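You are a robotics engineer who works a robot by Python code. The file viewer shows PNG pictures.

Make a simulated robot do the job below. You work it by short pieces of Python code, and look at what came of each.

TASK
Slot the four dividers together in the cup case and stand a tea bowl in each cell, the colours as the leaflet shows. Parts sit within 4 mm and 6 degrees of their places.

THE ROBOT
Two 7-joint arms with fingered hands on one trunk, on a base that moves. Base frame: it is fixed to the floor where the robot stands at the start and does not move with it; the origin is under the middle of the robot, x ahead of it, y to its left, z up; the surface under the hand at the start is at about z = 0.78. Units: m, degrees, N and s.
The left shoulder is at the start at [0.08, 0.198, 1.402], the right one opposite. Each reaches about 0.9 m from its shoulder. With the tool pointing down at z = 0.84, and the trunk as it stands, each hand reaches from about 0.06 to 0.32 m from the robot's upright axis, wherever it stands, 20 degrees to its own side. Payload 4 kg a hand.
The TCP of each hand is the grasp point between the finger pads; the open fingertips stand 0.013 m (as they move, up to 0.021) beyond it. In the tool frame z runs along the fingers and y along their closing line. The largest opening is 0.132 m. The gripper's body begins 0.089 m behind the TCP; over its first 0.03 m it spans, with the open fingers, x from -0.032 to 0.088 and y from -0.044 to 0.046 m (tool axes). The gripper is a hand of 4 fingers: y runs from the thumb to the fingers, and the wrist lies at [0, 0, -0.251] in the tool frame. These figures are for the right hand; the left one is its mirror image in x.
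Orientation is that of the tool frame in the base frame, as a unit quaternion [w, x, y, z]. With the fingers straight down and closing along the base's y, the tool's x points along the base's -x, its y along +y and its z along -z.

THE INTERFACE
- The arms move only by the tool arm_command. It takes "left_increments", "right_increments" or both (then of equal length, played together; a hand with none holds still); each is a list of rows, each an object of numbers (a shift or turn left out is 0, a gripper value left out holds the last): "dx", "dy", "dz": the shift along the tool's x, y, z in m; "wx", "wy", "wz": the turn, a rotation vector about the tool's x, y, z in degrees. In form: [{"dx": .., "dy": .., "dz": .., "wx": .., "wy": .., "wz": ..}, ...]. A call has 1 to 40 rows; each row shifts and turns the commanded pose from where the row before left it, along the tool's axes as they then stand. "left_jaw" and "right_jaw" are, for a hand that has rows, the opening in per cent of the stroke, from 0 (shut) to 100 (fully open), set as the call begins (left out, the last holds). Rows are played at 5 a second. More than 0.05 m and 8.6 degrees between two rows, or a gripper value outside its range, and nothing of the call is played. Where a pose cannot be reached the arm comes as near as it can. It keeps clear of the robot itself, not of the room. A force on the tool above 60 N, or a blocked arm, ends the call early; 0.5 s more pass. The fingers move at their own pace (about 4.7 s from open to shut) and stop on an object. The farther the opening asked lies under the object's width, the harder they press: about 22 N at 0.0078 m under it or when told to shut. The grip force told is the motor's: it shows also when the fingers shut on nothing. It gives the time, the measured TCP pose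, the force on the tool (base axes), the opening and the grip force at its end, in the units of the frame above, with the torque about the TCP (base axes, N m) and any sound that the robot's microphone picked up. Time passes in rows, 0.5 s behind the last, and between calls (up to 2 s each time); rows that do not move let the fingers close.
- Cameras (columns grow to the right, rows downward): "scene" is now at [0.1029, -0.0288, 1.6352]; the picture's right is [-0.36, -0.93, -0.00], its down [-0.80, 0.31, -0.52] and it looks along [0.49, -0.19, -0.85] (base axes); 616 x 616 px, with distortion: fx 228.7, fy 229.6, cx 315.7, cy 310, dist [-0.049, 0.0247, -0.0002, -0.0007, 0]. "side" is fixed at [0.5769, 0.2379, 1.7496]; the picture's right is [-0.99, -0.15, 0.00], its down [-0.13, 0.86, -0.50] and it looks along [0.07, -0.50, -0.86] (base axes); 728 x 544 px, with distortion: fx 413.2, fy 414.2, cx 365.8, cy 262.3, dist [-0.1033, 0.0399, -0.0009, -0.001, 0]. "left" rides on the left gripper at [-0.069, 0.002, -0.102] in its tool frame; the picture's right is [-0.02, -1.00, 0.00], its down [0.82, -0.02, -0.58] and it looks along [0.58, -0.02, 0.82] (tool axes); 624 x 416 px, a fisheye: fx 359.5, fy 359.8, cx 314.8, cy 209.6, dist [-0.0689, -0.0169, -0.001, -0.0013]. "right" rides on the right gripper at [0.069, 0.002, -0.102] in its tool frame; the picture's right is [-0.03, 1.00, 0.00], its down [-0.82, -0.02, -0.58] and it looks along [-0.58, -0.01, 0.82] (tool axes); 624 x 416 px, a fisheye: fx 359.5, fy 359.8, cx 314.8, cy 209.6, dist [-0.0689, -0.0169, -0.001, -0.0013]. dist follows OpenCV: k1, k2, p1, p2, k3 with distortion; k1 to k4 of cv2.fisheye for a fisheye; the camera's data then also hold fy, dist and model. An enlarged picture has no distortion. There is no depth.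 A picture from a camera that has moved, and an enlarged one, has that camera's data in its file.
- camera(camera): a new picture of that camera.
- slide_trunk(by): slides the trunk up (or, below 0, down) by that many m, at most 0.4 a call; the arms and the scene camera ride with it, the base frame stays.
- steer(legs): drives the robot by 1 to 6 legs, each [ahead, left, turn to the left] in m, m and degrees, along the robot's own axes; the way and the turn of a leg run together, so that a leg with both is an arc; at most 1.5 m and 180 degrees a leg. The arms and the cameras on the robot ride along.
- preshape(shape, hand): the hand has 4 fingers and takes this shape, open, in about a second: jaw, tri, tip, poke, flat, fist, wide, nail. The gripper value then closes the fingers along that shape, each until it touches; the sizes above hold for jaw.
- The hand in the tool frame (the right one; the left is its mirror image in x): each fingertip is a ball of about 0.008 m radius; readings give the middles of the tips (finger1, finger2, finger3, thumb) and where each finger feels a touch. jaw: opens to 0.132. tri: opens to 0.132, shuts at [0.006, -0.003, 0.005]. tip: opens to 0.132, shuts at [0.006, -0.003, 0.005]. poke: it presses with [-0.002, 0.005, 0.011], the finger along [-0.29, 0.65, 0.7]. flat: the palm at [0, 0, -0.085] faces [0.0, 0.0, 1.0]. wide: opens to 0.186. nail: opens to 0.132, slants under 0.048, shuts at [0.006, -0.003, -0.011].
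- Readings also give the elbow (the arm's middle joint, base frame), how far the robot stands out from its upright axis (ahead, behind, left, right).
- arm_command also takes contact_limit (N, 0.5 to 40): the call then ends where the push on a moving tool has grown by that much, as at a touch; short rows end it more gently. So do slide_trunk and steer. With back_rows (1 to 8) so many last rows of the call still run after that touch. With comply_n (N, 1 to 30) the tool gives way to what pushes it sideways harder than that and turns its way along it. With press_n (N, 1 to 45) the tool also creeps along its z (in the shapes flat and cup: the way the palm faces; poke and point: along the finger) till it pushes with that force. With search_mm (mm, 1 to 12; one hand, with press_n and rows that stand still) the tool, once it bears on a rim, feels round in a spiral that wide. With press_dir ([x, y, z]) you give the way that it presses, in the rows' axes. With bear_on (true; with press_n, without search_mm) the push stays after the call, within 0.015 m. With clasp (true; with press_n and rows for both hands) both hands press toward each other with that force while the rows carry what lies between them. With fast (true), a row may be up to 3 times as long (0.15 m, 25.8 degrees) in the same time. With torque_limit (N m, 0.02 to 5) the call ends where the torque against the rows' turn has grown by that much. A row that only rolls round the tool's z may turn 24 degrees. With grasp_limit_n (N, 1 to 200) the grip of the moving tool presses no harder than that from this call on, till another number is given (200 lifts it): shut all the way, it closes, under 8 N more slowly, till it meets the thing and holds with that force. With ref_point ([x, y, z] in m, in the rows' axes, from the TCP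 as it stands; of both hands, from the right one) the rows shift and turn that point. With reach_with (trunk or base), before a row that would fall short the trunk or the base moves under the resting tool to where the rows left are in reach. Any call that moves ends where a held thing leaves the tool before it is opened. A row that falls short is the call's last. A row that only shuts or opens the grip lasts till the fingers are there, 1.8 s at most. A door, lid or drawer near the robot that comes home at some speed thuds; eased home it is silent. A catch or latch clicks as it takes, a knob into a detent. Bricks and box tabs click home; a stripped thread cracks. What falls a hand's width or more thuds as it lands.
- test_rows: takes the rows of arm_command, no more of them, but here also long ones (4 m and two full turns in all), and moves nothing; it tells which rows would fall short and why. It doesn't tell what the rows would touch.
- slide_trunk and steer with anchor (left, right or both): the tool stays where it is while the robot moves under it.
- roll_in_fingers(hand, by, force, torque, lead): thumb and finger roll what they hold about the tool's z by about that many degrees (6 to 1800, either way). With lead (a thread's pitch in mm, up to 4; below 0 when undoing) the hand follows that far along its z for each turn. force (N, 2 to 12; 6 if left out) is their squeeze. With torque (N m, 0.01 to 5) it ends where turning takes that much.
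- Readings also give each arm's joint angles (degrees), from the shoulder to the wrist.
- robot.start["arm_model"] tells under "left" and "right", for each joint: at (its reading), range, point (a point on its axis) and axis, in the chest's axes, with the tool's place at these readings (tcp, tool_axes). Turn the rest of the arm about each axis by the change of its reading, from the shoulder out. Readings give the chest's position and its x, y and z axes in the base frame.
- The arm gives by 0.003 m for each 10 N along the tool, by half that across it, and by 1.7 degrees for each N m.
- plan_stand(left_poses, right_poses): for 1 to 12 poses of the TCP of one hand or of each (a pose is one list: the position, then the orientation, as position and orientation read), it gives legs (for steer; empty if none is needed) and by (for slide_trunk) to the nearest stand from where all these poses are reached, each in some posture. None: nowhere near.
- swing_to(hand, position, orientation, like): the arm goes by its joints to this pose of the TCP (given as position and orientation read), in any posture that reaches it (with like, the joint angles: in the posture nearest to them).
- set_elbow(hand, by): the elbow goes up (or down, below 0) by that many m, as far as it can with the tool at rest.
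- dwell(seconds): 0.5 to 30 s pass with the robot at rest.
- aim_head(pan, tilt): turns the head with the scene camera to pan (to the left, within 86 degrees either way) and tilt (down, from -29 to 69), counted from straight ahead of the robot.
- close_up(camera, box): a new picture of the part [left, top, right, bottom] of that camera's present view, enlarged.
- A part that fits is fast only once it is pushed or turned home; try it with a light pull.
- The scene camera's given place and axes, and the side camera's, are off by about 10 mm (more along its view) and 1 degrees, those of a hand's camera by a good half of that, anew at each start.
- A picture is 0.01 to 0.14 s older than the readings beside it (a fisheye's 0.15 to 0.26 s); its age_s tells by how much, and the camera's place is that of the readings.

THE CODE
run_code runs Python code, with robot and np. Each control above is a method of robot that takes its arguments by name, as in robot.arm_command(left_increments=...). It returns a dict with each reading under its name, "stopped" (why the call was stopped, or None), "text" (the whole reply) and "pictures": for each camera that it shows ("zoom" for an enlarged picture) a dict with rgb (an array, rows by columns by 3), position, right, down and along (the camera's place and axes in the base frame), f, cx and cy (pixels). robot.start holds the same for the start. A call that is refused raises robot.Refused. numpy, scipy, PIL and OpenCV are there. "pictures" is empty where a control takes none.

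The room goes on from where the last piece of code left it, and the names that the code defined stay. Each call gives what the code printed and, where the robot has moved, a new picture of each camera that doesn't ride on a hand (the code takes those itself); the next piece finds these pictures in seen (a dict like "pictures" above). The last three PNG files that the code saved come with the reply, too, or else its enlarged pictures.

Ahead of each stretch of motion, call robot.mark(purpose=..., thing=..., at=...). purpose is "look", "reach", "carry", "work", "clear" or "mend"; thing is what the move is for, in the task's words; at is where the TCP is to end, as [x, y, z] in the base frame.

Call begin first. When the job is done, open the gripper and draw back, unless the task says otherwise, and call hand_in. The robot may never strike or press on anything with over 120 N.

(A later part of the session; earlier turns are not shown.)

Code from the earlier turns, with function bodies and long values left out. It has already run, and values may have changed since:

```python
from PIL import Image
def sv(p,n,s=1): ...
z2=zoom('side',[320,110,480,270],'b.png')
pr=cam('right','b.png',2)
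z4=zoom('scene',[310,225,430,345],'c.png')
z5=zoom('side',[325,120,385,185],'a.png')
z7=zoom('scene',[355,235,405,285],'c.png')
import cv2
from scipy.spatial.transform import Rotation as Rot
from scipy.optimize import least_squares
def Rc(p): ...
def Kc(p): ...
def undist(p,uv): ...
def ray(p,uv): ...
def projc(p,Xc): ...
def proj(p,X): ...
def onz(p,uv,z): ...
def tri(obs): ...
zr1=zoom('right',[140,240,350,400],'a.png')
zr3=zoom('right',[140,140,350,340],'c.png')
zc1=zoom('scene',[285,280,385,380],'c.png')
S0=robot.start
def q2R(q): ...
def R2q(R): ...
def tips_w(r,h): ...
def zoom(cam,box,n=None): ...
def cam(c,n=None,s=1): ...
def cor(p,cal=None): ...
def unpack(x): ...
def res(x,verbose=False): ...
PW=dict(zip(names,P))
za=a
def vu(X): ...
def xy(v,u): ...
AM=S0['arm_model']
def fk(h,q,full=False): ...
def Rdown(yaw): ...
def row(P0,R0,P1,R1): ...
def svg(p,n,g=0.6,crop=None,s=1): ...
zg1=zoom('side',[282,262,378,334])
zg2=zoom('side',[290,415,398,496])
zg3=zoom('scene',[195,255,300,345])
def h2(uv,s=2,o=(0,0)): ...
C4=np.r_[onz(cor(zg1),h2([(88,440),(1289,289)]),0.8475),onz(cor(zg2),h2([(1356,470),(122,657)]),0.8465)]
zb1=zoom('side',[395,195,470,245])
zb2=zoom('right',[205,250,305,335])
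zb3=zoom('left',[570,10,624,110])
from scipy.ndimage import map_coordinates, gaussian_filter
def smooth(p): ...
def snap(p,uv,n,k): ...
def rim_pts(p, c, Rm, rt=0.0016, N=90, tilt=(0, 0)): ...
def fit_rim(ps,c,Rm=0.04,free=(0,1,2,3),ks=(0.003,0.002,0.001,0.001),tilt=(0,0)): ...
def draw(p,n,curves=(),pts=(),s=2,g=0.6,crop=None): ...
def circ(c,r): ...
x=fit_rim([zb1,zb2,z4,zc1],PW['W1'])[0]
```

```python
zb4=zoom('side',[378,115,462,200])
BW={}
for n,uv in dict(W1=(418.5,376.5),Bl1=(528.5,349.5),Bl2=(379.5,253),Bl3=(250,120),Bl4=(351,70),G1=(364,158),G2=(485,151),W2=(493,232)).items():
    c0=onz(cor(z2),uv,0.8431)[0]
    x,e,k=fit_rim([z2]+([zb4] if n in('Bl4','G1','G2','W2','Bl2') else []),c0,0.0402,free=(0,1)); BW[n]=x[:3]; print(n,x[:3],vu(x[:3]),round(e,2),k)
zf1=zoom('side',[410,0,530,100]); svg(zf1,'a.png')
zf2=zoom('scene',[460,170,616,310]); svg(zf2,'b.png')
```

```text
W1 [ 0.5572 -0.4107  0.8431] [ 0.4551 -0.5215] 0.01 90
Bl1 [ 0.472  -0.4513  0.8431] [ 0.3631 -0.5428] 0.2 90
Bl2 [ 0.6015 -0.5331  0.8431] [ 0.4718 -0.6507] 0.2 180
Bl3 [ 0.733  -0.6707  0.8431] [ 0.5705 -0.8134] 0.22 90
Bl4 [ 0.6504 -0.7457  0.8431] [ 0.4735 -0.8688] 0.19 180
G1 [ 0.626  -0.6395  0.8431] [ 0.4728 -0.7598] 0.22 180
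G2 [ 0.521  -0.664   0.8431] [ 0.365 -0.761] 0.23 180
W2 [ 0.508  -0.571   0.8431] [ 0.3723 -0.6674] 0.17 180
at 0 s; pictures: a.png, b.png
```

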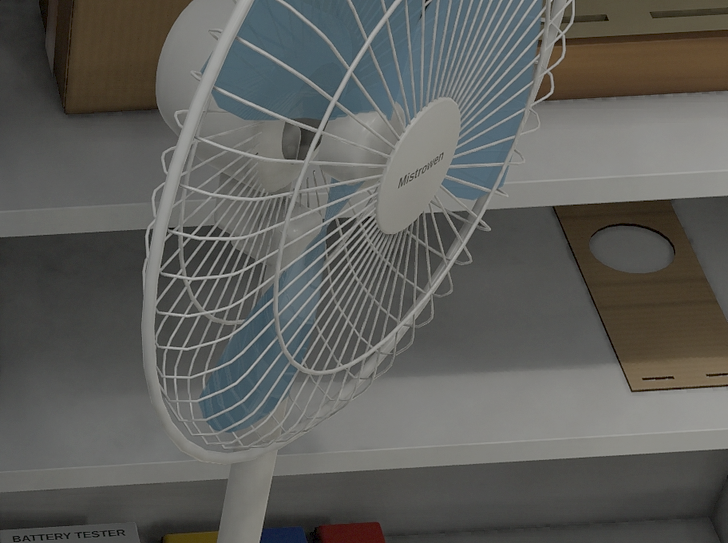

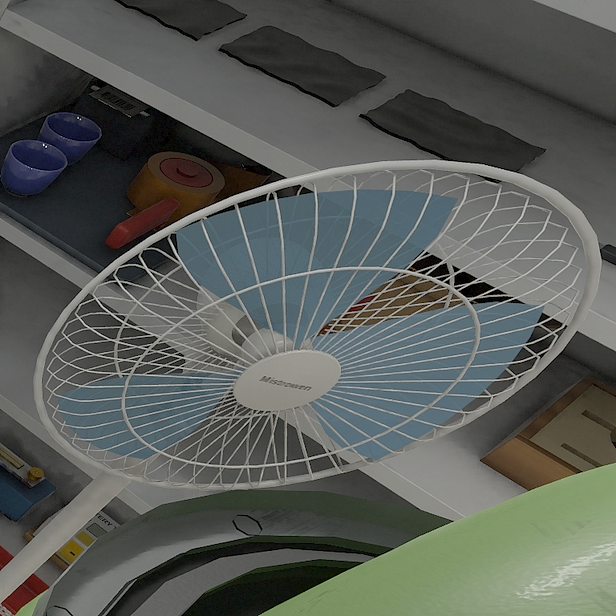

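```python
def Rz(d): return Rot.from_euler('z',d,degrees=True).as_matrix()
def Rcam(a): return Rdown(a-180)   # tool x (camera side of right hand) points along base angle a
def ik(h,P,R,q0,j4=None,w=1e-4):
    lo,hi=np.array(AM[h]['range']).T; q0=np.clip(np.array(q0,float),lo+.01,hi-.01)
    def f(q):
        p,r=fk(h,q); e=np.r_[(p-P)*10,Rot.from_matrix(r@R.T).as_rotvec(),w*np.radians(q-q0)]
        return e if j4 is None else np.r_[e,0.003*np.radians(q[3]-j4)]
    s=least_squares(f,q0,bounds=(lo,hi),max_nfev=200); return s.x,np.linalg.norm(s.fun[:6])
CA=np.degrees(np.arctan2(*( (C4[0]+C4[3]-C4[1]-C4[2])[[1,0]]))); CC=C4.mean(0); print(CA,CC)
def case(a,b,z): return np.r_[CC[:2]+(Rz(CA)@[a,b,0])[:2],z]   # a: away from robot, b: to the left
Ld=(PW['Lnt']-PW['Lft']);Ld[2]=0;Ld/=np.linalg.norm(Ld); LA=np.degrees(np.arctan2(Ld[1],Ld[0])); Lc=(PW['Lnt']+PW['Lft'])/2
print(LA,Lc)
key=[('Lpick',np.r_[(Lc+0.048*Ld)[:2],.84],LA),('Lput',case(0,.048,.837),CA+90),('Cpick',np.r_[PW['Cslot'][:2],.84],187),('s1',case(0,.0955,.837),CA+180),('A',[0.80,-0.60,.84],LA),('s3',case(0,-.0955,.837),CA+180)]
for n in BW: key.append((n,np.r_[BW[n][:2],.835],150))
for i in (1,-1):
    for j in (3,1,-1,-3): key.append((f'c{i}{j}',case(i*.04775,j*.04775,.83),CA+180))
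Sxy=xy(0.335,-0.385); H=20
ax=np.r_[Sxy,0]-Rz(H)@[0.0784,-0.1963,0]; print('axis',ax,vu(ax))
q=np.array(S0['right_joint angles'])
for n,P,a in key:
    Pr=Rz(-H)@(np.array(P)-ax); Rr=Rcam(a-H)
    qq,e=ik('right',Pr-[0,0,1.402],Rr,q,j4=30)
    P0=np.array(S0['right_position']);R0=q2R(S0['right_orientation'])
    t=robot.test_rows(right_increments=[row(P0,R0,Pr+[0,0,.09],Rr),row(Pr+[0,0,.09],Rr,Pr,Rr)])['text'].split('\n')[0]
    print(n,Pr.round(3),qq.round(0),round(e,4),t[:200])
```

```text
16.57448340728852 [0.6992 0.0011 0.847 ]
102.86978469491889 [ 0.7725 -0.5489  0.8471]
axis [ 0.2696 -0.1457  0.    ] [ 0.2316 -0.2006]
Lpick [ 0.341 -0.503  0.84 ] [ 50. -17.  69.  30. 150.  99. 107.] 0.0 every row is in reach
Lput [0.457 0.039 0.837] [-31.  25. -12.  83. 140. 120. 172.] 0.0471 right hand would fall short: row 1, 2 (row 1: the arm would meet the other arm; short by 0.216 m and 49.0 degrees; no clear posture reaches the last pose from here; it does with the base 0.1 m ahead a
Cpick [ 0.252 -0.412  0.84 ] [ 51. -57.  95.  38. 153.  90.  25.] 0.0 every row is in reach
s1 [0.46  0.086 0.837] [-37.   7.  45.  30. 149. 100.  99.] 0.0 right hand would fall short: row 1, 2 (row 1: the arm would meet the other arm; short by 0.266 m and 2.0 degrees; the last pose is in reach with the trunk moved by -0.1 m; with reach_with the robot lo
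A [ 0.343 -0.608  0.84 ] [ 57.  12.  40.  30. 149. 100.  99.] 0.0 every row is in reach
s3 [ 0.448 -0.104  0.837] [-14. -24.  75.  30. 150.  97.  78.] 0.0 right hand would fall short: row 1, 2 (row 1: the arm would meet the other arm; short by 0.041 m and 1.0 degrees; no clear posture reaches the last pose from here; it does with the base 0.0 m ahead an
W1 [ 0.18  -0.347  0.835] [ 56. -66.  67.  81. 150.  98.  54.] 0.0 every row is in reach
Bl1 [ 0.086 -0.356  0.835] [ 88. -66.  59.  89. 150.  99.  22.] 0.0 right hand would fall short: row 1, 2 (row 1: the arm would meet the robot's body; short by 0.233 m and 50.0 degrees; another posture of the arm reaches the last pose; with reach_with the robot looks 
Bl2 [ 0.179 -0.478  0.835] [ 70. -51.  95.  31. 154.  89.  43.] 0.0 every row is in reach
Bl3 [ 0.256 -0.652  0.835] [ 69.  13.  39.  30. 150.  99.  41.] 0.0 every row is in reach
Bl4 [ 0.153 -0.694  0.835] [ 82.  18.  33.  30. 150.  98.  29.] 0.0 every row is in reach
G1 [ 0.166 -0.586  0.835] [ 77. -18.  69.  30. 150.  98.  33.] 0.0 every row is in reach
G2 [ 0.059 -0.573  0.835] [ 93. -25.  75.  30. 151.  97.  18.] 0.0 right hand would fall short: row 1 (row 1: the arm would meet the robot's body; short by 0.337 m and 48.0 degrees; another posture of the arm reaches the last pose; with reach_with the robot looks for
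W2 [ 0.079 -0.481  0.835] [ 90. -55.  95.  34. 154.  89.  24.] 0.0 right hand would fall short: row 1 (row 1: the arm would meet the robot's body; short by 0.276 m and 49.0 degrees; another posture of the arm reaches the last pose; with reach_with the robot looks for
c13 [0.51  0.131 0.83 ] [-37.  38.   9.  30. 153.  92. 103.] 0.0 right hand would fall short: row 1, 2 (row 1: the arm would meet the other arm; short by 0.321 m and 2.0 degrees; the last pose is in reach with the trunk moved by -0.3 m; with reach_with the robot lo
c11 [0.504 0.036 0.83 ] [-29.  12.  39.  30. 150.  98.  92.] 0.0 right hand would fall short: row 1, 2 (row 1: the arm would meet the other arm; short by 0.213 m and 2.0 degrees; the last pose is in reach with the trunk moved by -0.35 m; with reach_with the robot l
c1-1 [ 0.499 -0.059  0.83 ] [-18.  -3.  55.  30. 150.  99.  81.] 0.0 right hand would fall short: row 1, 2 (row 1: the arm would meet the other arm; short by 0.094 m and 0.0 degrees; no clear posture reaches the last pose from here; it does with the base 0.0 m ahead an
c1-3 [ 0.493 -0.155  0.83 ] [ -6. -12.  63.  30. 150.  98.  69.] 0.0 right hand would fall short: row 2 (row 2: the arm would meet the other arm; short by 0.022 m and 0.0 degrees; another posture of the arm reaches the last pose; with reach_with the robot looks for a p
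c-13 [0.415 0.137 0.83 ] [-45.   8.  44.  30. 150.  98. 108.] 0.0 right hand would fall short: row 1, 2 (row 1: the arm would meet the robot's body; short by 0.414 m and 3.0 degrees; another posture of the arm reaches the last pose; with reach_with the robot looks f
c-11 [0.409 0.042 0.83 ] [-36. -15.  66.  30. 150.  98.  99.] 0.0 right hand would fall short: row 1, 2 (row 1: the arm would meet the other arm; short by 0.211 m and 2.0 degrees; no clear posture reaches the last pose from here; it does with the base 0.1 m ahead an
c-1-1 [ 0.403 -0.054  0.83 ] [-24. -31.  80.  30. 152.  94.  89.] 0.0 right hand would fall short: row 1, 2 (row 1: the arm would meet the other arm; short by 0.118 m and 1.0 degrees; no clear posture reaches the last pose from here; it does with the base 0.1 m ahead an
c-1-3 [ 0.398 -0.149  0.83 ] [ -8. -42.  88.  30. 153.  91.  75.] 0.0 right hand would fall short: row 1, 2 (row 1: the arm would meet the other arm; short by 0.01 m and 0.0 degrees; no clear posture reaches the last pose from here; it does with the base 0.1 m ahead and
at 0 s; pictures: scene, side
```

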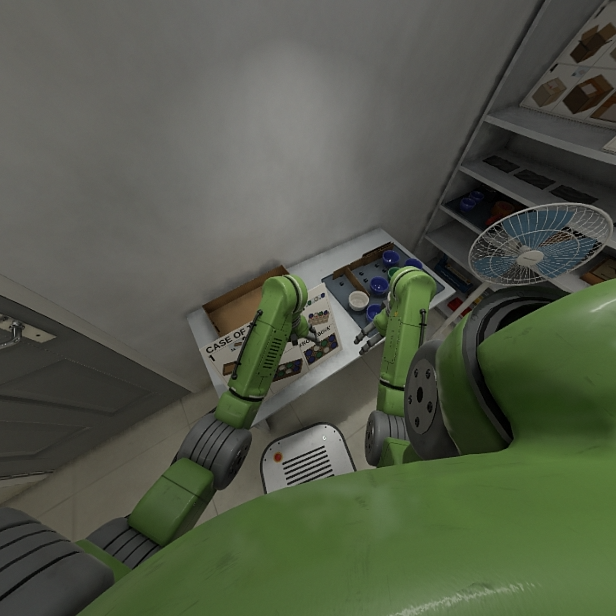

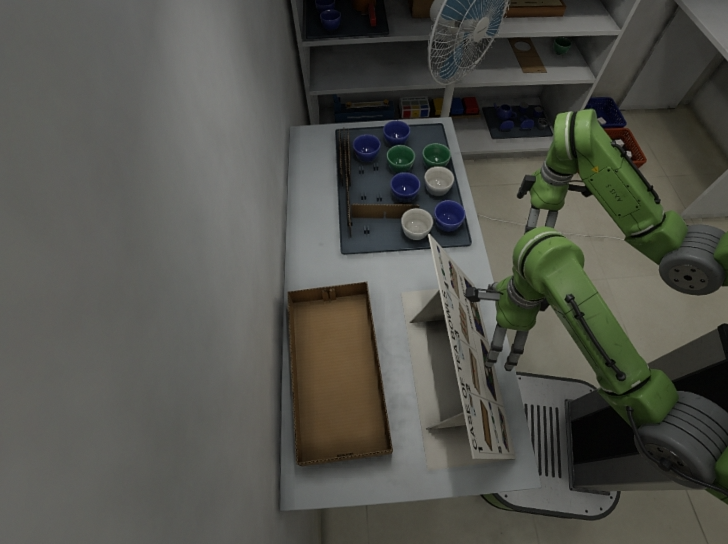

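```python
from scipy.spatial.transform import Slerp
last=S0; LOG=[]
CMD={h:(np.array(S0[h+'_position']),q2R(S0[h+'_orientation'])) for h in('left','right')}
def meas(h='right',r=None):
    r=r or last; return np.array(r[h+'_position']),q2R(r[h+'_orientation'])
def camang(R): return np.degrees(np.arctan2(R[1,0],R[0,0]))%360
def show(r,h='right'):
    P,R=meas(h,r)
    print('t',r['clock'],'stop',r['stopped'],'| P',P,'cam',round(camang(R),2),'zax',R[:2,2].round(4),'| F',r[h+'_ft_force'],'T',r[h+'_wrist_torque'],'w',r[h+'_width'],'g',r[h+'_grip_force'],'| q',r[h+'_joint angles'],'elb',r[h+'_elbow'],'chest z',r['chest position'][2])
    ex={k:v for k,v in r.items() if k not in S0}
    if ex: print('   ',ex)
def upd(r,h='right',sync=False):
    global last
    last=r; LOG.append({k:v for k,v in r.items() if k!='pictures'})
    if sync or r['stopped']:
        for k in CMD: CMD[k]=meas(k,r)
    show(r,h); return r
def rounded(W,rad):
    W=[np.array(w,float) for w in W]; out=[W[0]]
    rads=rad if hasattr(rad,'__len__') else [rad]*(len(W)-2)
    for i in range(1,len(W)-1):
        a,b,c=W[i-1],W[i],W[i+1]; la=np.linalg.norm(b-a); lc=np.linalg.norm(c-b)
        ra=min(rads[i-1],la*(0.5 if i>1 else 1)); rc=min(rads[i-1],lc*(0.5 if i<len(W)-2 else 1))
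        p=b+(a-b)/la*ra; q=b+(c-b)/lc*rc
        for t in np.linspace(0,1,12): out.append((1-t)**2*p+2*t*(1-t)*b+t*t*q)
    out.append(W[-1]); return np.array(out)
def plan(h,W,R1=None,v=0.04,rad=0.05,n=None,turn=(0,1),start=None,dyaw=None,ease=0.25):
    P0,R0=start or CMD[h]; R1=R0 if R1 is None else R1
    C=rounded([P0]+list(W),rad); s=np.r_[0,np.cumsum(np.linalg.norm(np.diff(C,axis=0),axis=1))]; L=s[-1]
    if dyaw is None: dyaw=(camang(R1)-camang(R0)+180)%360-180
    rest=Rot.from_matrix(R1@(Rz(dyaw)@R0).T).as_rotvec()
    for N in ([n] if n else range(1,41)):
        t=(np.arange(N)+.5)/N; w=np.minimum(1,np.minimum(t,1-t)/ease+0.15); f=np.cumsum(w)/w.sum()
        Ps=np.stack([np.interp(f*L,s,C[:,k]) for k in range(3)],1)
        g=np.clip((f-turn[0])/(turn[1]-turn[0]),0,1)
        st=np.diff(np.r_[0,f]).max()*L; sa=np.diff(np.r_[0,g]).max()*(abs(dyaw)+np.degrees(np.linalg.norm(rest)))
        if st<=v and sa<=8.3: break
    Rs=[Rot.from_rotvec(rest*k).as_matrix()@Rz(dyaw*k)@R0 for k in g]
    return list(zip(Ps,Rs))
def rows(h,poses,start=None):
    P0,R0=start or CMD[h]; out=[]
    for P,R in poses: out.append(row(P0,R0,P,R)); P0,R0=P,R
    return out
def play(poses,h='right',jaw=None,**kw):
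    a={h+'_increments':rows(h,poses)}
    if jaw is not None: a[h+'_jaw']=float(np.clip(jaw/0.132*100,0,100))
    r=robot.arm_command(**a,**kw); CMD[h]=poses[-1]; return upd(r,h)
def test(poses,h='right'): return robot.test_rows(**{h+'_increments':rows(h,poses)})['text'].split('\n')[0]
H=16; ax=np.r_[xy(0.335,-0.39),0]-Rz(H)@[0.0784,-0.1963,0]; print(ax,vu(ax))
Lg=np.r_[(Lc+0.048*Ld)[:2],0.96]
Pr=Rz(-H)@(Lg-ax)
pL=plan('left',[[0.315,0.06,1.0],[0.30,0.30,1.0],[0.20,0.45,0.99]],Rdown(100),v=0.04,rad=0.12)
pR=plan('right',[Pr],Rcam(LA+180-H),n=len(pL))
print(len(pL),Pr)
tp=np.array(S0['left_fingertips'])
print([ (vu(P+tp@R.T)[:,0].max().round(3),vu(P)[1].round(2)) for P,R in pL])
print(robot.test_rows(left_increments=rows('left',pL),right_increments=rows('right',pR))['text'])
print('leg',vu(onz(cor(za),[(268,325)],0)))
```

```text
[ 0.282  -0.1412  0.    ] [ 0.2448 -0.1989]
18 [ 0.3617 -0.4792  0.96  ]
[(np.float64(0.385), np.float64(-0.15)), (np.float64(0.376), np.float64(-0.13)), (np.float64(0.364), np.float64(-0.1)), (np.float64(0.36), np.float64(-0.07)), (np.float64(0.365), np.float64(-0.03)), (np.float64(0.371), np.float64(0.01)), (np.float64(0.379), np.float64(0.05)), (np.float64(0.389), np.float64(0.08)), (np.float64(0.4), np.float64(0.12)), (np.float64(0.409), np.float64(0.16)), (np.float64(0.413), np.float64(0.2)), (np.float64(0.413), np.float64(0.24)), (np.float64(0.409), np.float64(0.27)), (np.float64(0.4), np.float64(0.31)), (np.float64(0.388), np.float64(0.34)), (np.float64(0.378), np.float64(0.37)), (np.float64(0.371), np.float64(0.39)), (np.float64(0.367), np.float64(0.4))]
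left hand would fall short: row 10, 11, 12, 13, 14, 15, 16, 17, 18 (row 10: the arm would meet the robot's body; short by 0.012 m and 2.0 degrees; another posture of the arm reaches the last pose; with reach_with the robot looks for a place from which the rows are in reach)
left fingertips at the last pose, as now bent (base frame): [[0.122, 0.455, 0.985], [0.129, 0.42, 0.985], [0.274, 0.446, 0.985], [0.268, 0.481, 0.985]]
right fingertips at the last pose, as now bent (base frame): [[0.285, -0.492, 0.955], [0.287, -0.456, 0.955], [0.435, -0.464, 0.955], [0.433, -0.5, 0.955]]
leg [[0.3219 0.1046]]
at 0 s; pictures: scene, side
```

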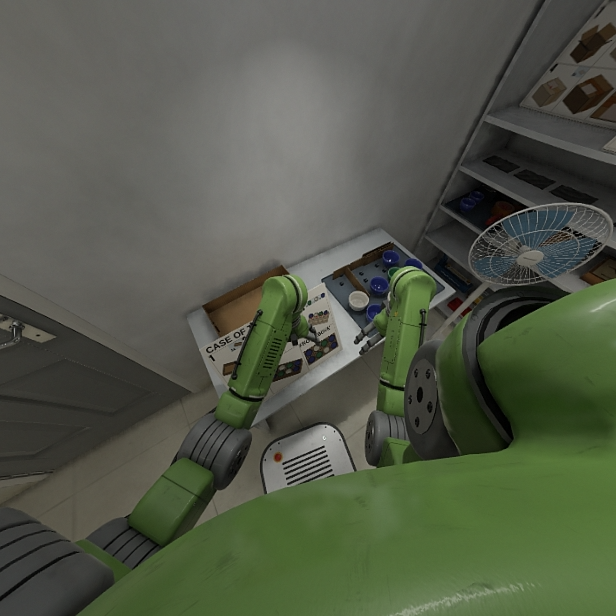

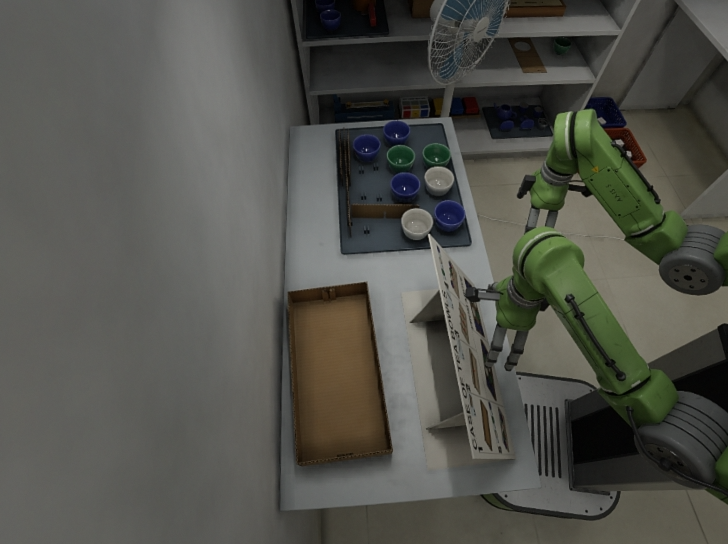

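```python
import re
Sh=np.array([0.079,-0.198,0])
def pol(D,a,z): return Sh+[D*np.cos(np.radians(a)),D*np.sin(np.radians(a)),z]
for z in (0.93,0.835):
  for a in (-20,-35,-50,-65,-80,-95):
    Ds=np.arange(0.44,0.11,-0.02)
    ps=[(pol(0.44,-31,0.93),Rcam(180)),(pol(0.44,(a-31)/2,z),Rcam((a-31)/2+200))]+[(pol(D,a,z),Rcam(a+200)) for D in Ds]
    t=test(ps); m=re.search(r'\(row (\d+): ([^;]*)',t)
    print(z,a,(Ds[int(m.group(1))-3].round(2),m.group(2)) if m else t)
for W,yw in (([[0.32,0.06,1.0],[0.32,0.28,1.0],[0.27,0.50,0.99]],100),([[0.32,0.06,1.0],[0.325,0.26,1.0],[0.31,0.48,0.99]],92),([[0.32,0.06,1.0],[0.32,0.24,1.0],[0.34,0.46,0.99]],87)):
    pL=plan('left',W,Rdown(yw),v=0.04,rad=0.12); print(test(pL,'left'))
    print([ (float(vu(P+tp@R.T)[:,0].max().round(3)),float(vu(P)[1].round(2))) for P,R in pL])
```

```text
0.93 -20 (np.float64(0.18), "the arm would meet the robot's body")
0.93 -35 (np.float64(0.18), "the arm would meet the robot's body")
0.93 -50 (np.float64(0.16), "the arm would meet the robot's body")
0.93 -65 every row is in reach
0.93 -80 every row is in reach
0.93 -95 every row is in reach
0.835 -20 (np.float64(0.18), "the arm would meet the robot's body")
0.835 -35 (np.float64(0.18), "the arm would meet the robot's body")
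0.835 -50 (np.float64(0.16), "the arm would meet the robot's body")
0.835 -65 every row is in reach
0.835 -80 every row is in reach
0.835 -95 every row is in reach
left hand would fall short: row 10, 11, 12, 13, 14, 15, 16, 17, 18, 19 (row 10: the arm would meet the robot's body; short by 0.007 m and 1.0 degrees; another posture of the arm reaches the last pose; with reach_with the robot looks for a place from which the rows are in reach)
[(0.385, -0.15), (0.378, -0.13), (0.368, -0.11), (0.362, -0.07), (0.367, -0.03), (0.374, 0.0), (0.384, 0.04), (0.396, 0.08), (0.41, 0.12), (0.422, 0.15), (0.431, 0.19), (0.439, 0.23), (0.444, 0.27), (0.447, 0.31), (0.448, 0.34), (0.448, 0.38), (0.447, 0.4), (0.446, 0.42), (0.446, 0.43)]
left hand would fall short: row 10, 11, 12, 13, 14, 15, 16, 17, 18 (row 10: the arm would meet the robot's body; short by 0.014 m and 2.0 degrees; another posture of the arm reaches the last pose; with reach_with the robot looks for a place from which the rows are in reach)
[(0.385, -0.15), (0.378, -0.13), (0.367, -0.1), (0.361, -0.07), (0.367, -0.03), (0.375, 0.01), (0.385, 0.05), (0.399, 0.09), (0.414, 0.12), (0.427, 0.16), (0.439, 0.2), (0.45, 0.24), (0.459, 0.27), (0.467, 0.31), (0.474, 0.35), (0.478, 0.37), (0.481, 0.39), (0.482, 0.4)]
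left hand would fall short: row 10, 11, 12, 13, 14, 15, 16, 17 (row 10: the arm would meet the robot's body; short by 0.024 m and 4.0 degrees; another posture of the arm reaches the last pose; with reach_with the robot looks for a place from which the rows are in reach)
[(0.385, -0.15), (0.377, -0.13), (0.366, -0.1), (0.361, -0.06), (0.366, -0.02), (0.374, 0.02), (0.385, 0.06), (0.399, 0.09), (0.414, 0.13), (0.43, 0.17), (0.445, 0.21), (0.46, 0.25), (0.474, 0.28), (0.488, 0.32), (0.498, 0.35), (0.504, 0.37), (0.507, 0.38)]
at 0 s; pictures: scene, side
```

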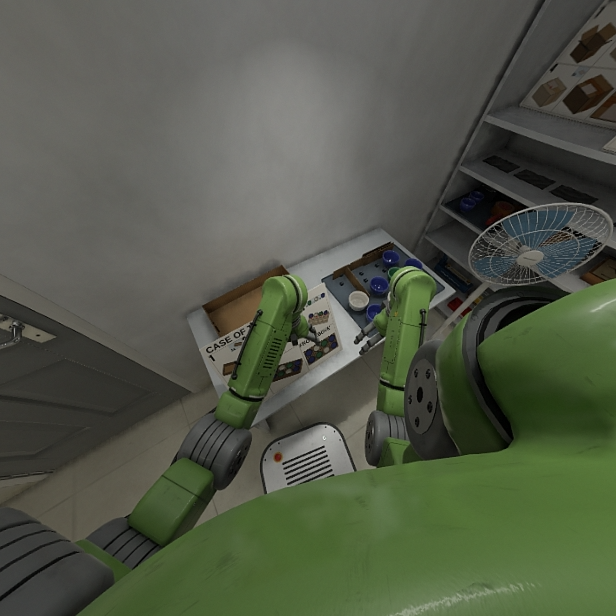

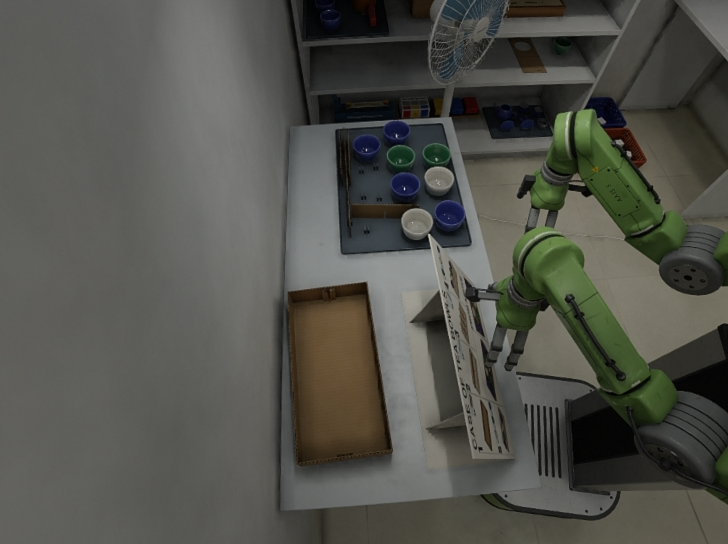

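```python
def leafdist(X):
    # distance of points to the leaflet board
    A=PW['leafTR'];B=PW['leafTL'];Cc=PW['leafBR']; e1=B-A; e2=Cc-A
    X=np.atleast_2d(X); a=np.clip((X-A)@e1/(e1@e1),0,1); b=np.clip((X-A)@e2/(e2@e2),0,1)
    return np.linalg.norm(X-(A+a[:,None]*e1+b[:,None]*e2),axis=1)
for tilt,W in ((15,[[0.365,0.0,1.07],[0.43,0.27,1.10],[0.24,0.54,1.08]]),(22,[[0.365,0.0,1.07],[0.44,0.27,1.10],[0.25,0.56,1.09]]),(28,[[0.37,0.0,1.08],[0.47,0.27,1.11],[0.26,0.58,1.10]])):
    d=np.radians(66); R1=Rot.from_rotvec(np.radians(tilt)*np.array([np.sin(d),-np.cos(d),0])).as_matrix()@Rdown(105)
    pL=plan('left',W,R1,v=0.042,rad=0.14)
    # lean the tool outward early, along the arm's own direction
    pp=[]
    for k,(P,R) in enumerate(pL):
        a=np.arctan2(P[1]-0.198,P[0]-0.079); tl=np.radians(tilt)*min(1,(k+1)/6)
        pp.append((P,Rot.from_rotvec(tl*np.array([np.sin(a),-np.cos(a),0])).as_matrix()@Rdown(np.degrees(a)+42.3)))
    print(len(pp),test(pp,'left'),min(leafdist(P+tp@R.T).min() for P,R in pp)-0.008,[round(float(leafdist(P+tp@R.T).min()),3) for P,R in pp])
    globals()['pL%d'%tilt]=pp
```

```text
21 left hand would fall short: row 11, 12, 13, 14, 15, 16, 17, 18, 19, 20, 21 (row 11: the arm would meet the robot's body; short by 0.028 m and 5.0 degrees; another posture of the arm reaches the last pose; with reach_with the robot looks for a place from which the rows are in reach) 0.03271634973938296 [0.041, 0.046, 0.051, 0.056, 0.059, 0.059, 0.053, 0.052, 0.049, 0.052, 0.065, 0.096, 0.133, 0.173, 0.213, 0.256, 0.3, 0.336, 0.363, 0.383, 0.394]
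21 every row is in reach 0.03235773331277144 [0.04, 0.045, 0.05, 0.054, 0.056, 0.053, 0.054, 0.055, 0.053, 0.06, 0.077, 0.109, 0.147, 0.187, 0.228, 0.271, 0.316, 0.352, 0.38, 0.4, 0.411]
22 every row is in reach 0.03181923494686683 [0.04, 0.044, 0.048, 0.051, 0.052, 0.047, 0.042, 0.056, 0.067, 0.079, 0.092, 0.116, 0.146, 0.18, 0.216, 0.256, 0.297, 0.339, 0.373, 0.399, 0.418, 0.429]
at 0 s; pictures: scene, side
```

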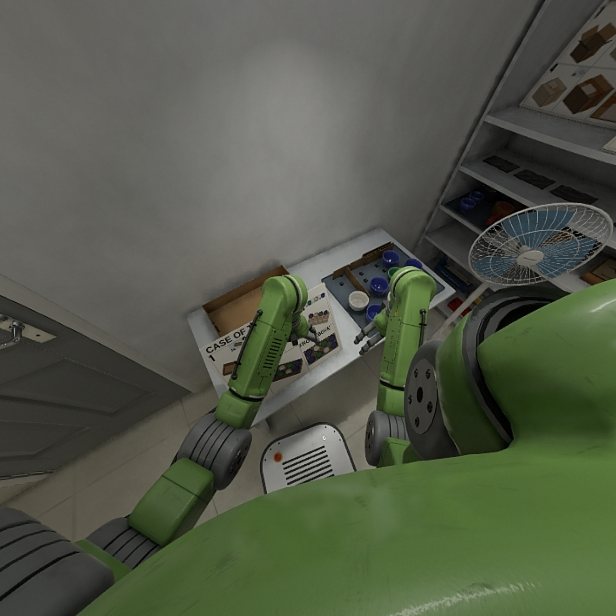

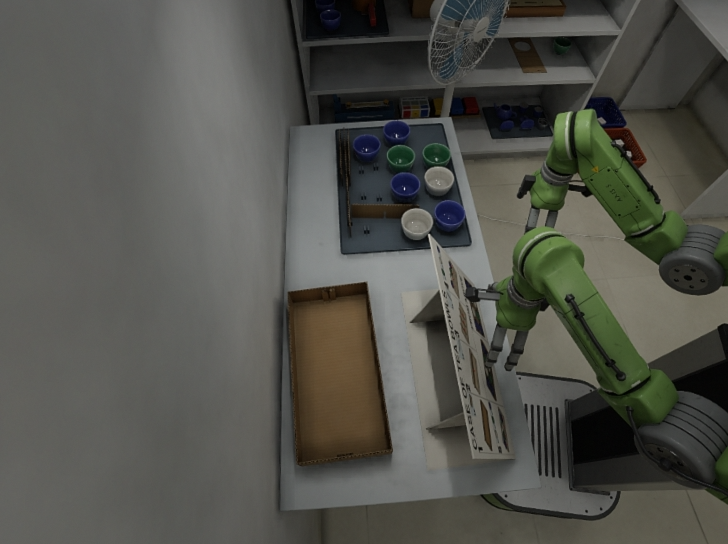

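```python
pL=pL28; pR=plan('right',[Pr],Rcam(LA+180-H),n=len(pL))
robot.mark(purpose='reach',thing='long divider',at=[float(v) for v in Lg])
r=robot.arm_command(left_increments=rows('left',pL),right_increments=rows('right',pR),right_jaw=12)
CMD['left']=pL[-1];CMD['right']=pR[-1]; upd(r); print(r['text']); print(CMD['right'][0],camang(CMD['right'][1]),CMD['left'][0])
```

```text
t 5.5 stop None | P [ 0.3593 -0.4794  0.9608] cam 266.76 zax [ 0.0057 -0.0002] | F [0.4, 0.3, -0.2] T [-0.03, -0.01, -0.03] w 0.0166 g 0.0 | q [45.4, -21.3, 71.3, 55.6, 131.1, 133.3, -91.2] elb [0.1435, -0.2648, 1.1657] chest z 1.4007
    {"left joints allow a turn about the tool's z of": [80.0, -290.0], "right joints allow a turn about the tool's z of": [280.0, -90.0]}
clock: 5.5
left_position: [0.2594, 0.5812, 1.1006]
left_orientation: [-0.237, 0.779, -0.579, -0.046]
left_ft_force: [0.5, -0.6, -0.5]
left_wrist_torque: [0.02, 0.0, 0.02]
left_width: 0.1322
left_grip_force: 0.1
left_shape: jaw
left_fingertips: [[-0.0176, 0.0737, 0.005], [0.0176, 0.0739, 0.0042], [0.0184, -0.0735, 0.0055], [-0.0182, -0.0735, 0.0049]]
left_joint angles: [65.2, -24.3, 61.2, 97.3, 130.2, 134.8, -98.5]
left_elbow: [0.106, 0.2522, 1.1351]
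right_position: [0.3593, -0.4794, 0.9608]
right_orientation: [0.002, -0.687, 0.727, -0.002]
right_ft_force: [0.4, 0.3, -0.2]
right_wrist_torque: [-0.03, -0.01, -0.03]
right_width: 0.0166
right_grip_force: 0.0
right_shape: jaw
right_fingertips: [[0.0174, 0.0159, 0.0055], [-0.0182, 0.0166, 0.0044], [-0.018, -0.0161, 0.0043], [0.0181, -0.0159, 0.0057]]
right_joint angles: [45.4, -21.3, 71.3, 55.6, 131.1, 133.3, -91.2]
right_elbow: [0.1435, -0.2648, 1.1657]
left joints allow a turn about the tool's z of: [80.0, -290.0]
right joints allow a turn about the tool's z of: [280.0, -90.0]
trunk travel left (down, up): [-0.811, 0.029]
robot x, y, heading: [-0.0003, -0.0007, -0.0]
stands out: [0.417, 0.275, 0.627, 0.573]
chest position: [0.0013, 0.0006, 1.4007]
chest axes: [[1.0, 0.0, -0.001], [0.0, 1.0, 0.0], [0.001, 0.0, 1.0]]
head pan, tilt: [-21.1, 58.6]
[ 0.3617 -0.4792  0.96  ] 266.8697846949189 [0.26 0.58 1.1 ]
at 6 s; pictures: scene, side
```

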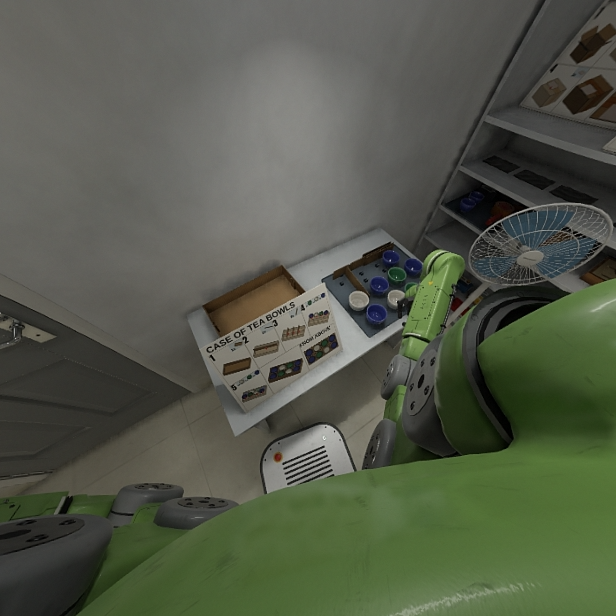

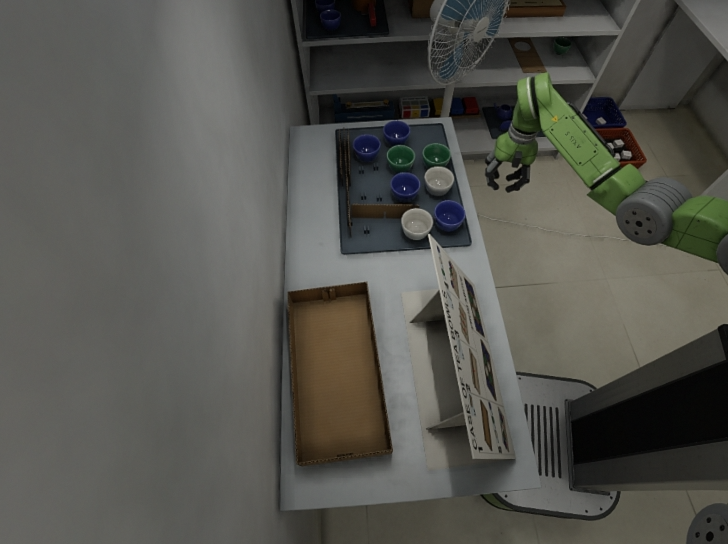

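```python
S1=last
y1=zoom('scene',[200,280,345,415]); svg(y1,'a.png',s=2,g=0.8)
y2=zoom('side',[470,120,560,200]); svg(y2,'b.png',s=2)
y3=cam('right'); svg(y3,'c.png',s=2)
y4=zoom('side',[500,60,728,280])
```

```text
at 6 s; pictures: a.png, b.png, c.png
```

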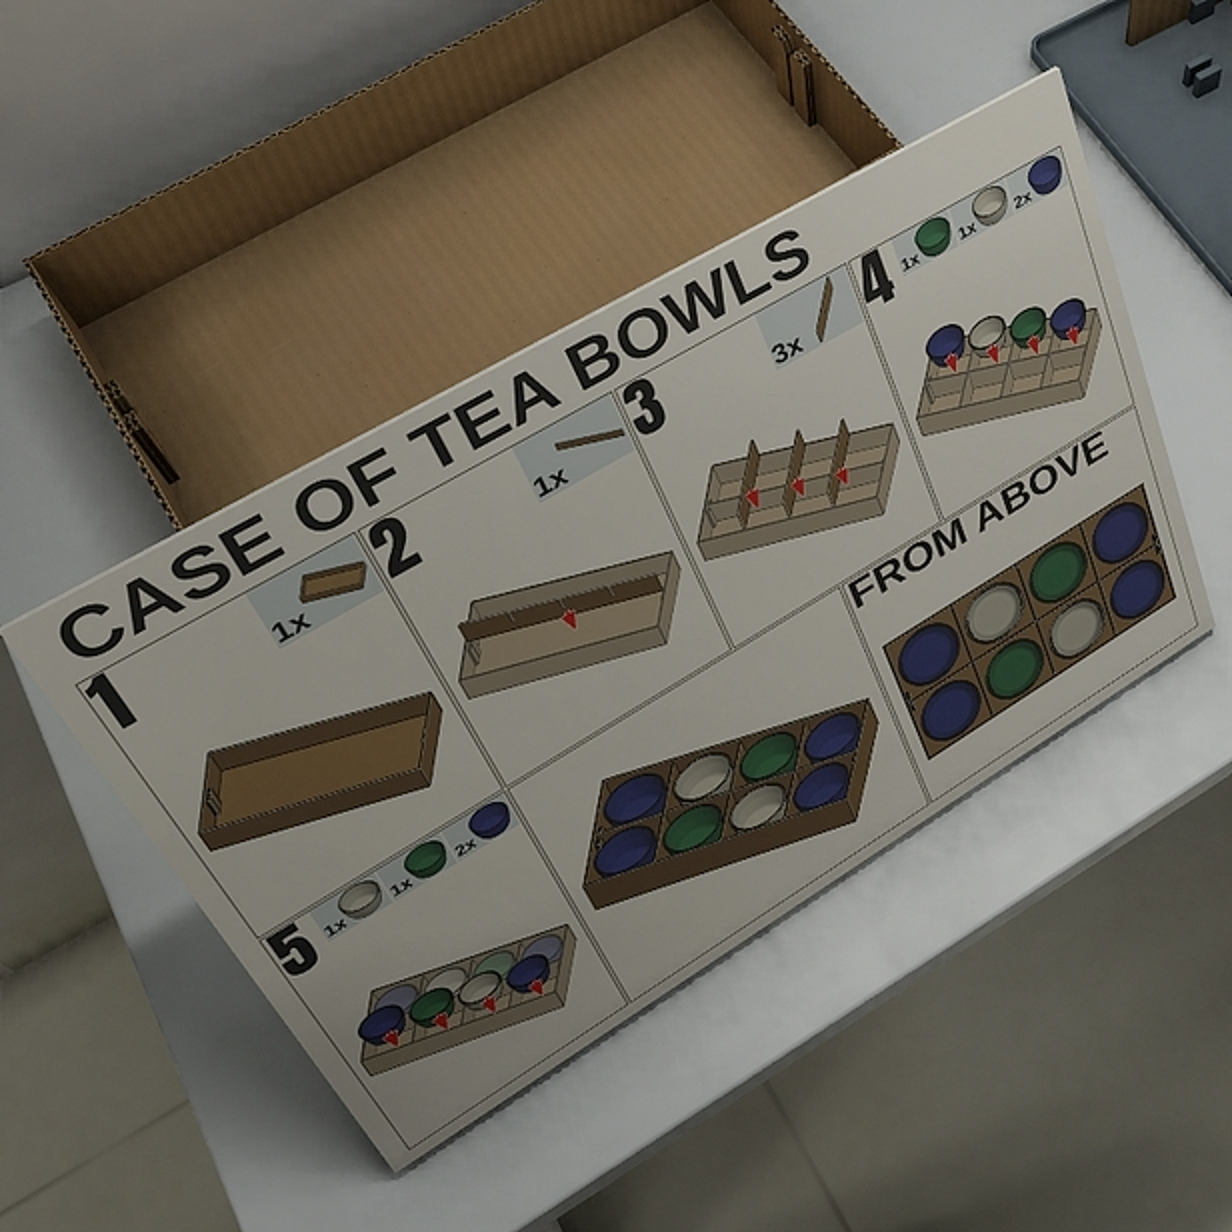

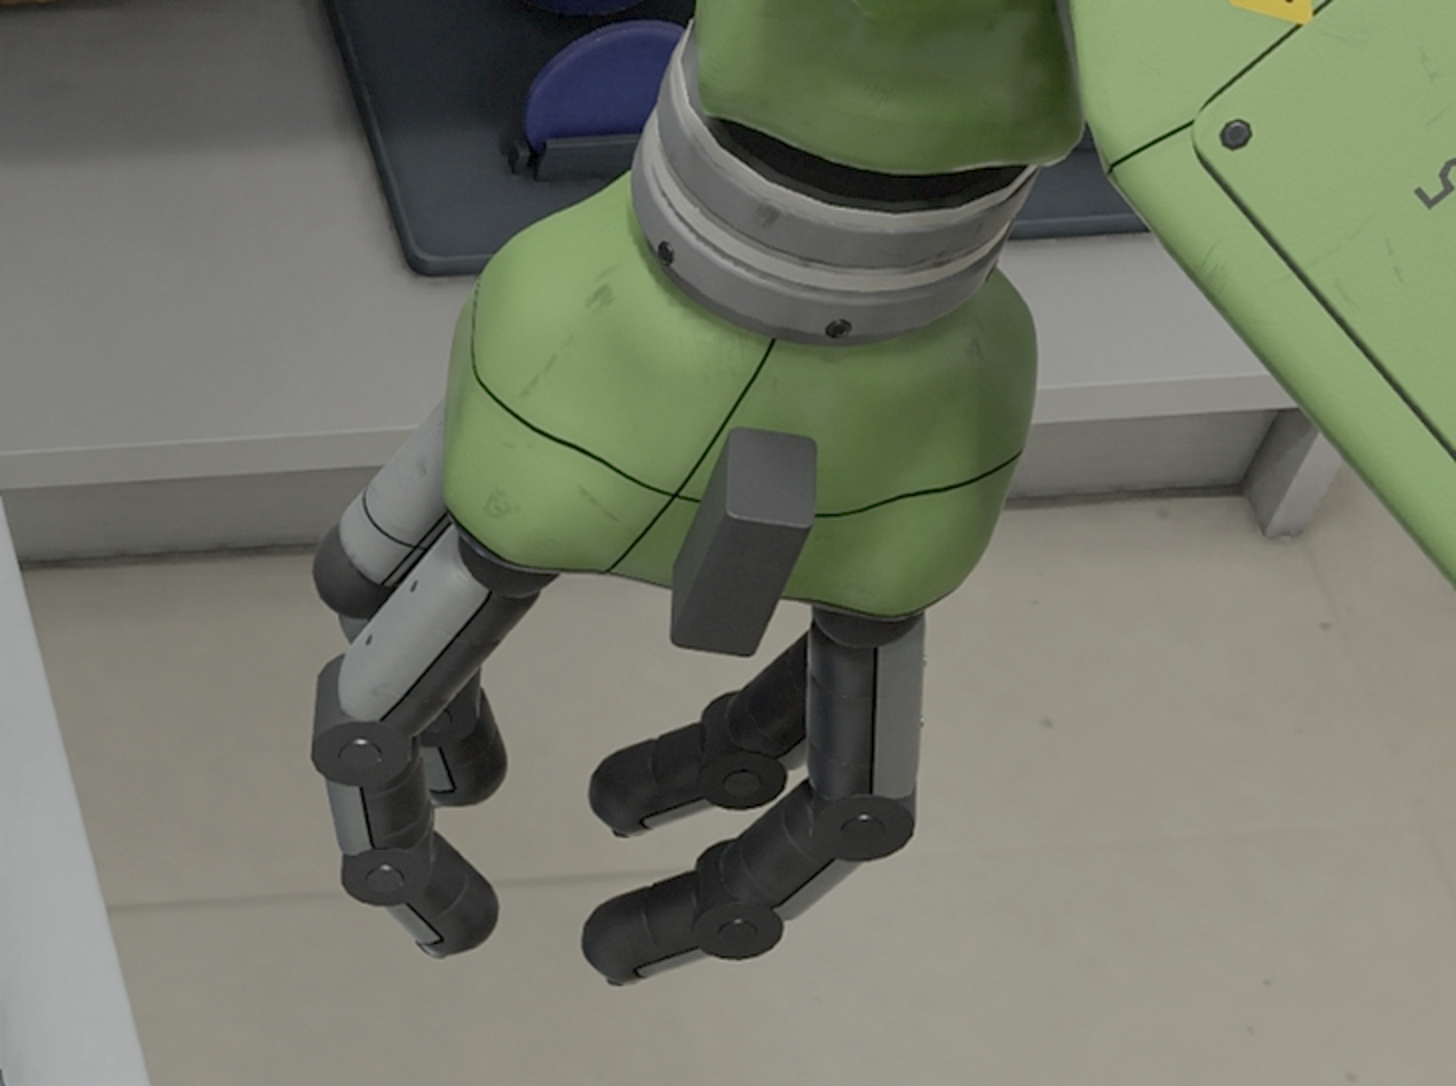

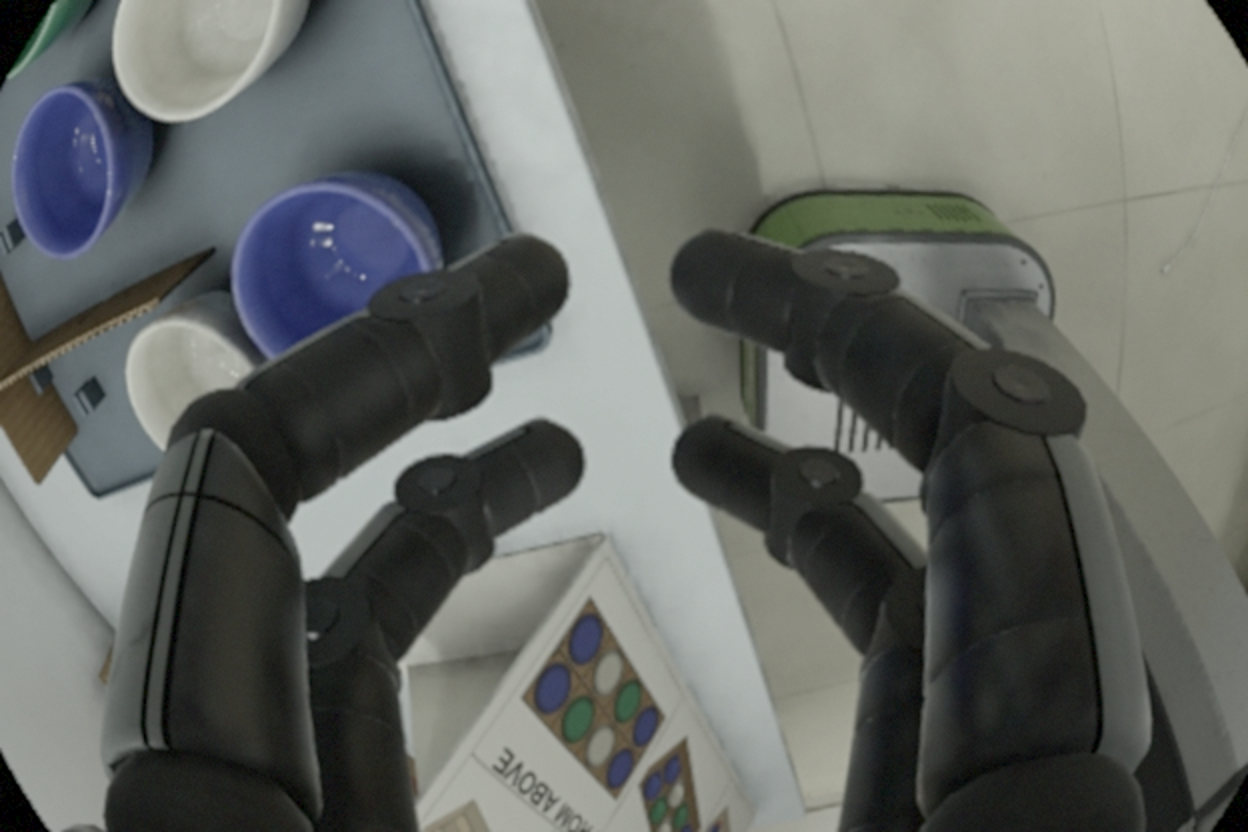

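```python
def intool(p,r,h='right'):
    P,R=meas(h,r); q=cor(p); q['position']=R.T@(q['position']-P)
    for k in('right','down','along'): q[k]=R.T@q[k]
    return q
def onplane(p,uv,n,d0):
    d=ray(p,uv); n=np.array(n,float); t=(d0-p['position']@n)/(d@n); return p['position']+d*t[:,None]
t3=intool(y3,S1); t2=intool(y2,S1)
print(t3['position'])
print('hand cam f1 PIP,DIP',onplane(t3,h2([(1018,383),(845,268)]),[1,0,0],0.0275))
print('hand cam f2 DIP, f3 DIP',onplane(t3,h2([(818,472),(438,481)]),[1,0,0],-0.009))
print('side f2 PIP DIP, f3 PIP DIP',onplane(t2,h2([(863,828),(738,932),(360,752),(385,877)]),[1,0,0],-0.0275))
print('side tips',onplane(t2,h2([(626,938),(455,910)]),[1,0,0],-0.018),onplane(t2,h2([(631,792),(465,764)]),[1,0,0],0.018))
print('hand tips',onplane(t3,h2([(719,278),(521,282)]),[1,0,0],0.018),onplane(t3,h2([(714,458),(542,461)]),[1,0,0],-0.018))
t0=intool(pr,S0)
print('open f1 PIP DIP',onplane(t0,h2([(1130,420),(1082,300)]),[1,0,0],0.0275))
print('tip radius',48/2/359.5*np.linalg.norm(t3['position']-[0.018,0.016,0.005]))
```

```text
[ 0.0624  0.0016 -0.1007]
hand cam f1 PIP,DIP [[ 0.0275  0.0404 -0.0461]
 [ 0.0275  0.0283 -0.0187]]
hand cam f2 DIP, f3 DIP [[-0.009   0.0299 -0.015 ]
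 [-0.009  -0.0307 -0.0156]]
side f2 PIP DIP, f3 PIP DIP [[-0.0275  0.0435 -0.0422]
 [-0.0275  0.0315 -0.0107]
 [-0.0275 -0.0453 -0.0418]
 [-0.0275 -0.0328 -0.0106]]
side tips [[-0.018   0.0158  0.0061]
 [-0.018  -0.0161  0.0058]] [[ 0.018   0.0151  0.0057]
 [ 0.018  -0.0164  0.0051]]
hand tips [[ 0.018   0.0142 -0.001 ]
 [ 0.018  -0.016  -0.0008]] [[-0.018   0.015   0.0006]
 [-0.018  -0.0161  0.0007]]
open f1 PIP DIP [[ 0.0275  0.0564 -0.0497]
 [ 0.0275  0.0683 -0.0194]]
tip radius 0.0077119724058505226
at 6 s; pictures: none, as the robot has not moved
```

```python
y5=zoom('right',[200,90,420,290]); svg(y5,'a.png',s=2)
y6=zoom('right',[0,0,280,260]); svg(y6,'b.png',s=2)
y7=zoom('right',[200,250,400,416]); svg(y7,'c.png',s=2)
y8=zoom('scene',[320,232,428,340])
```

```text
at 6 s; pictures: a.png, b.png, c.png
```

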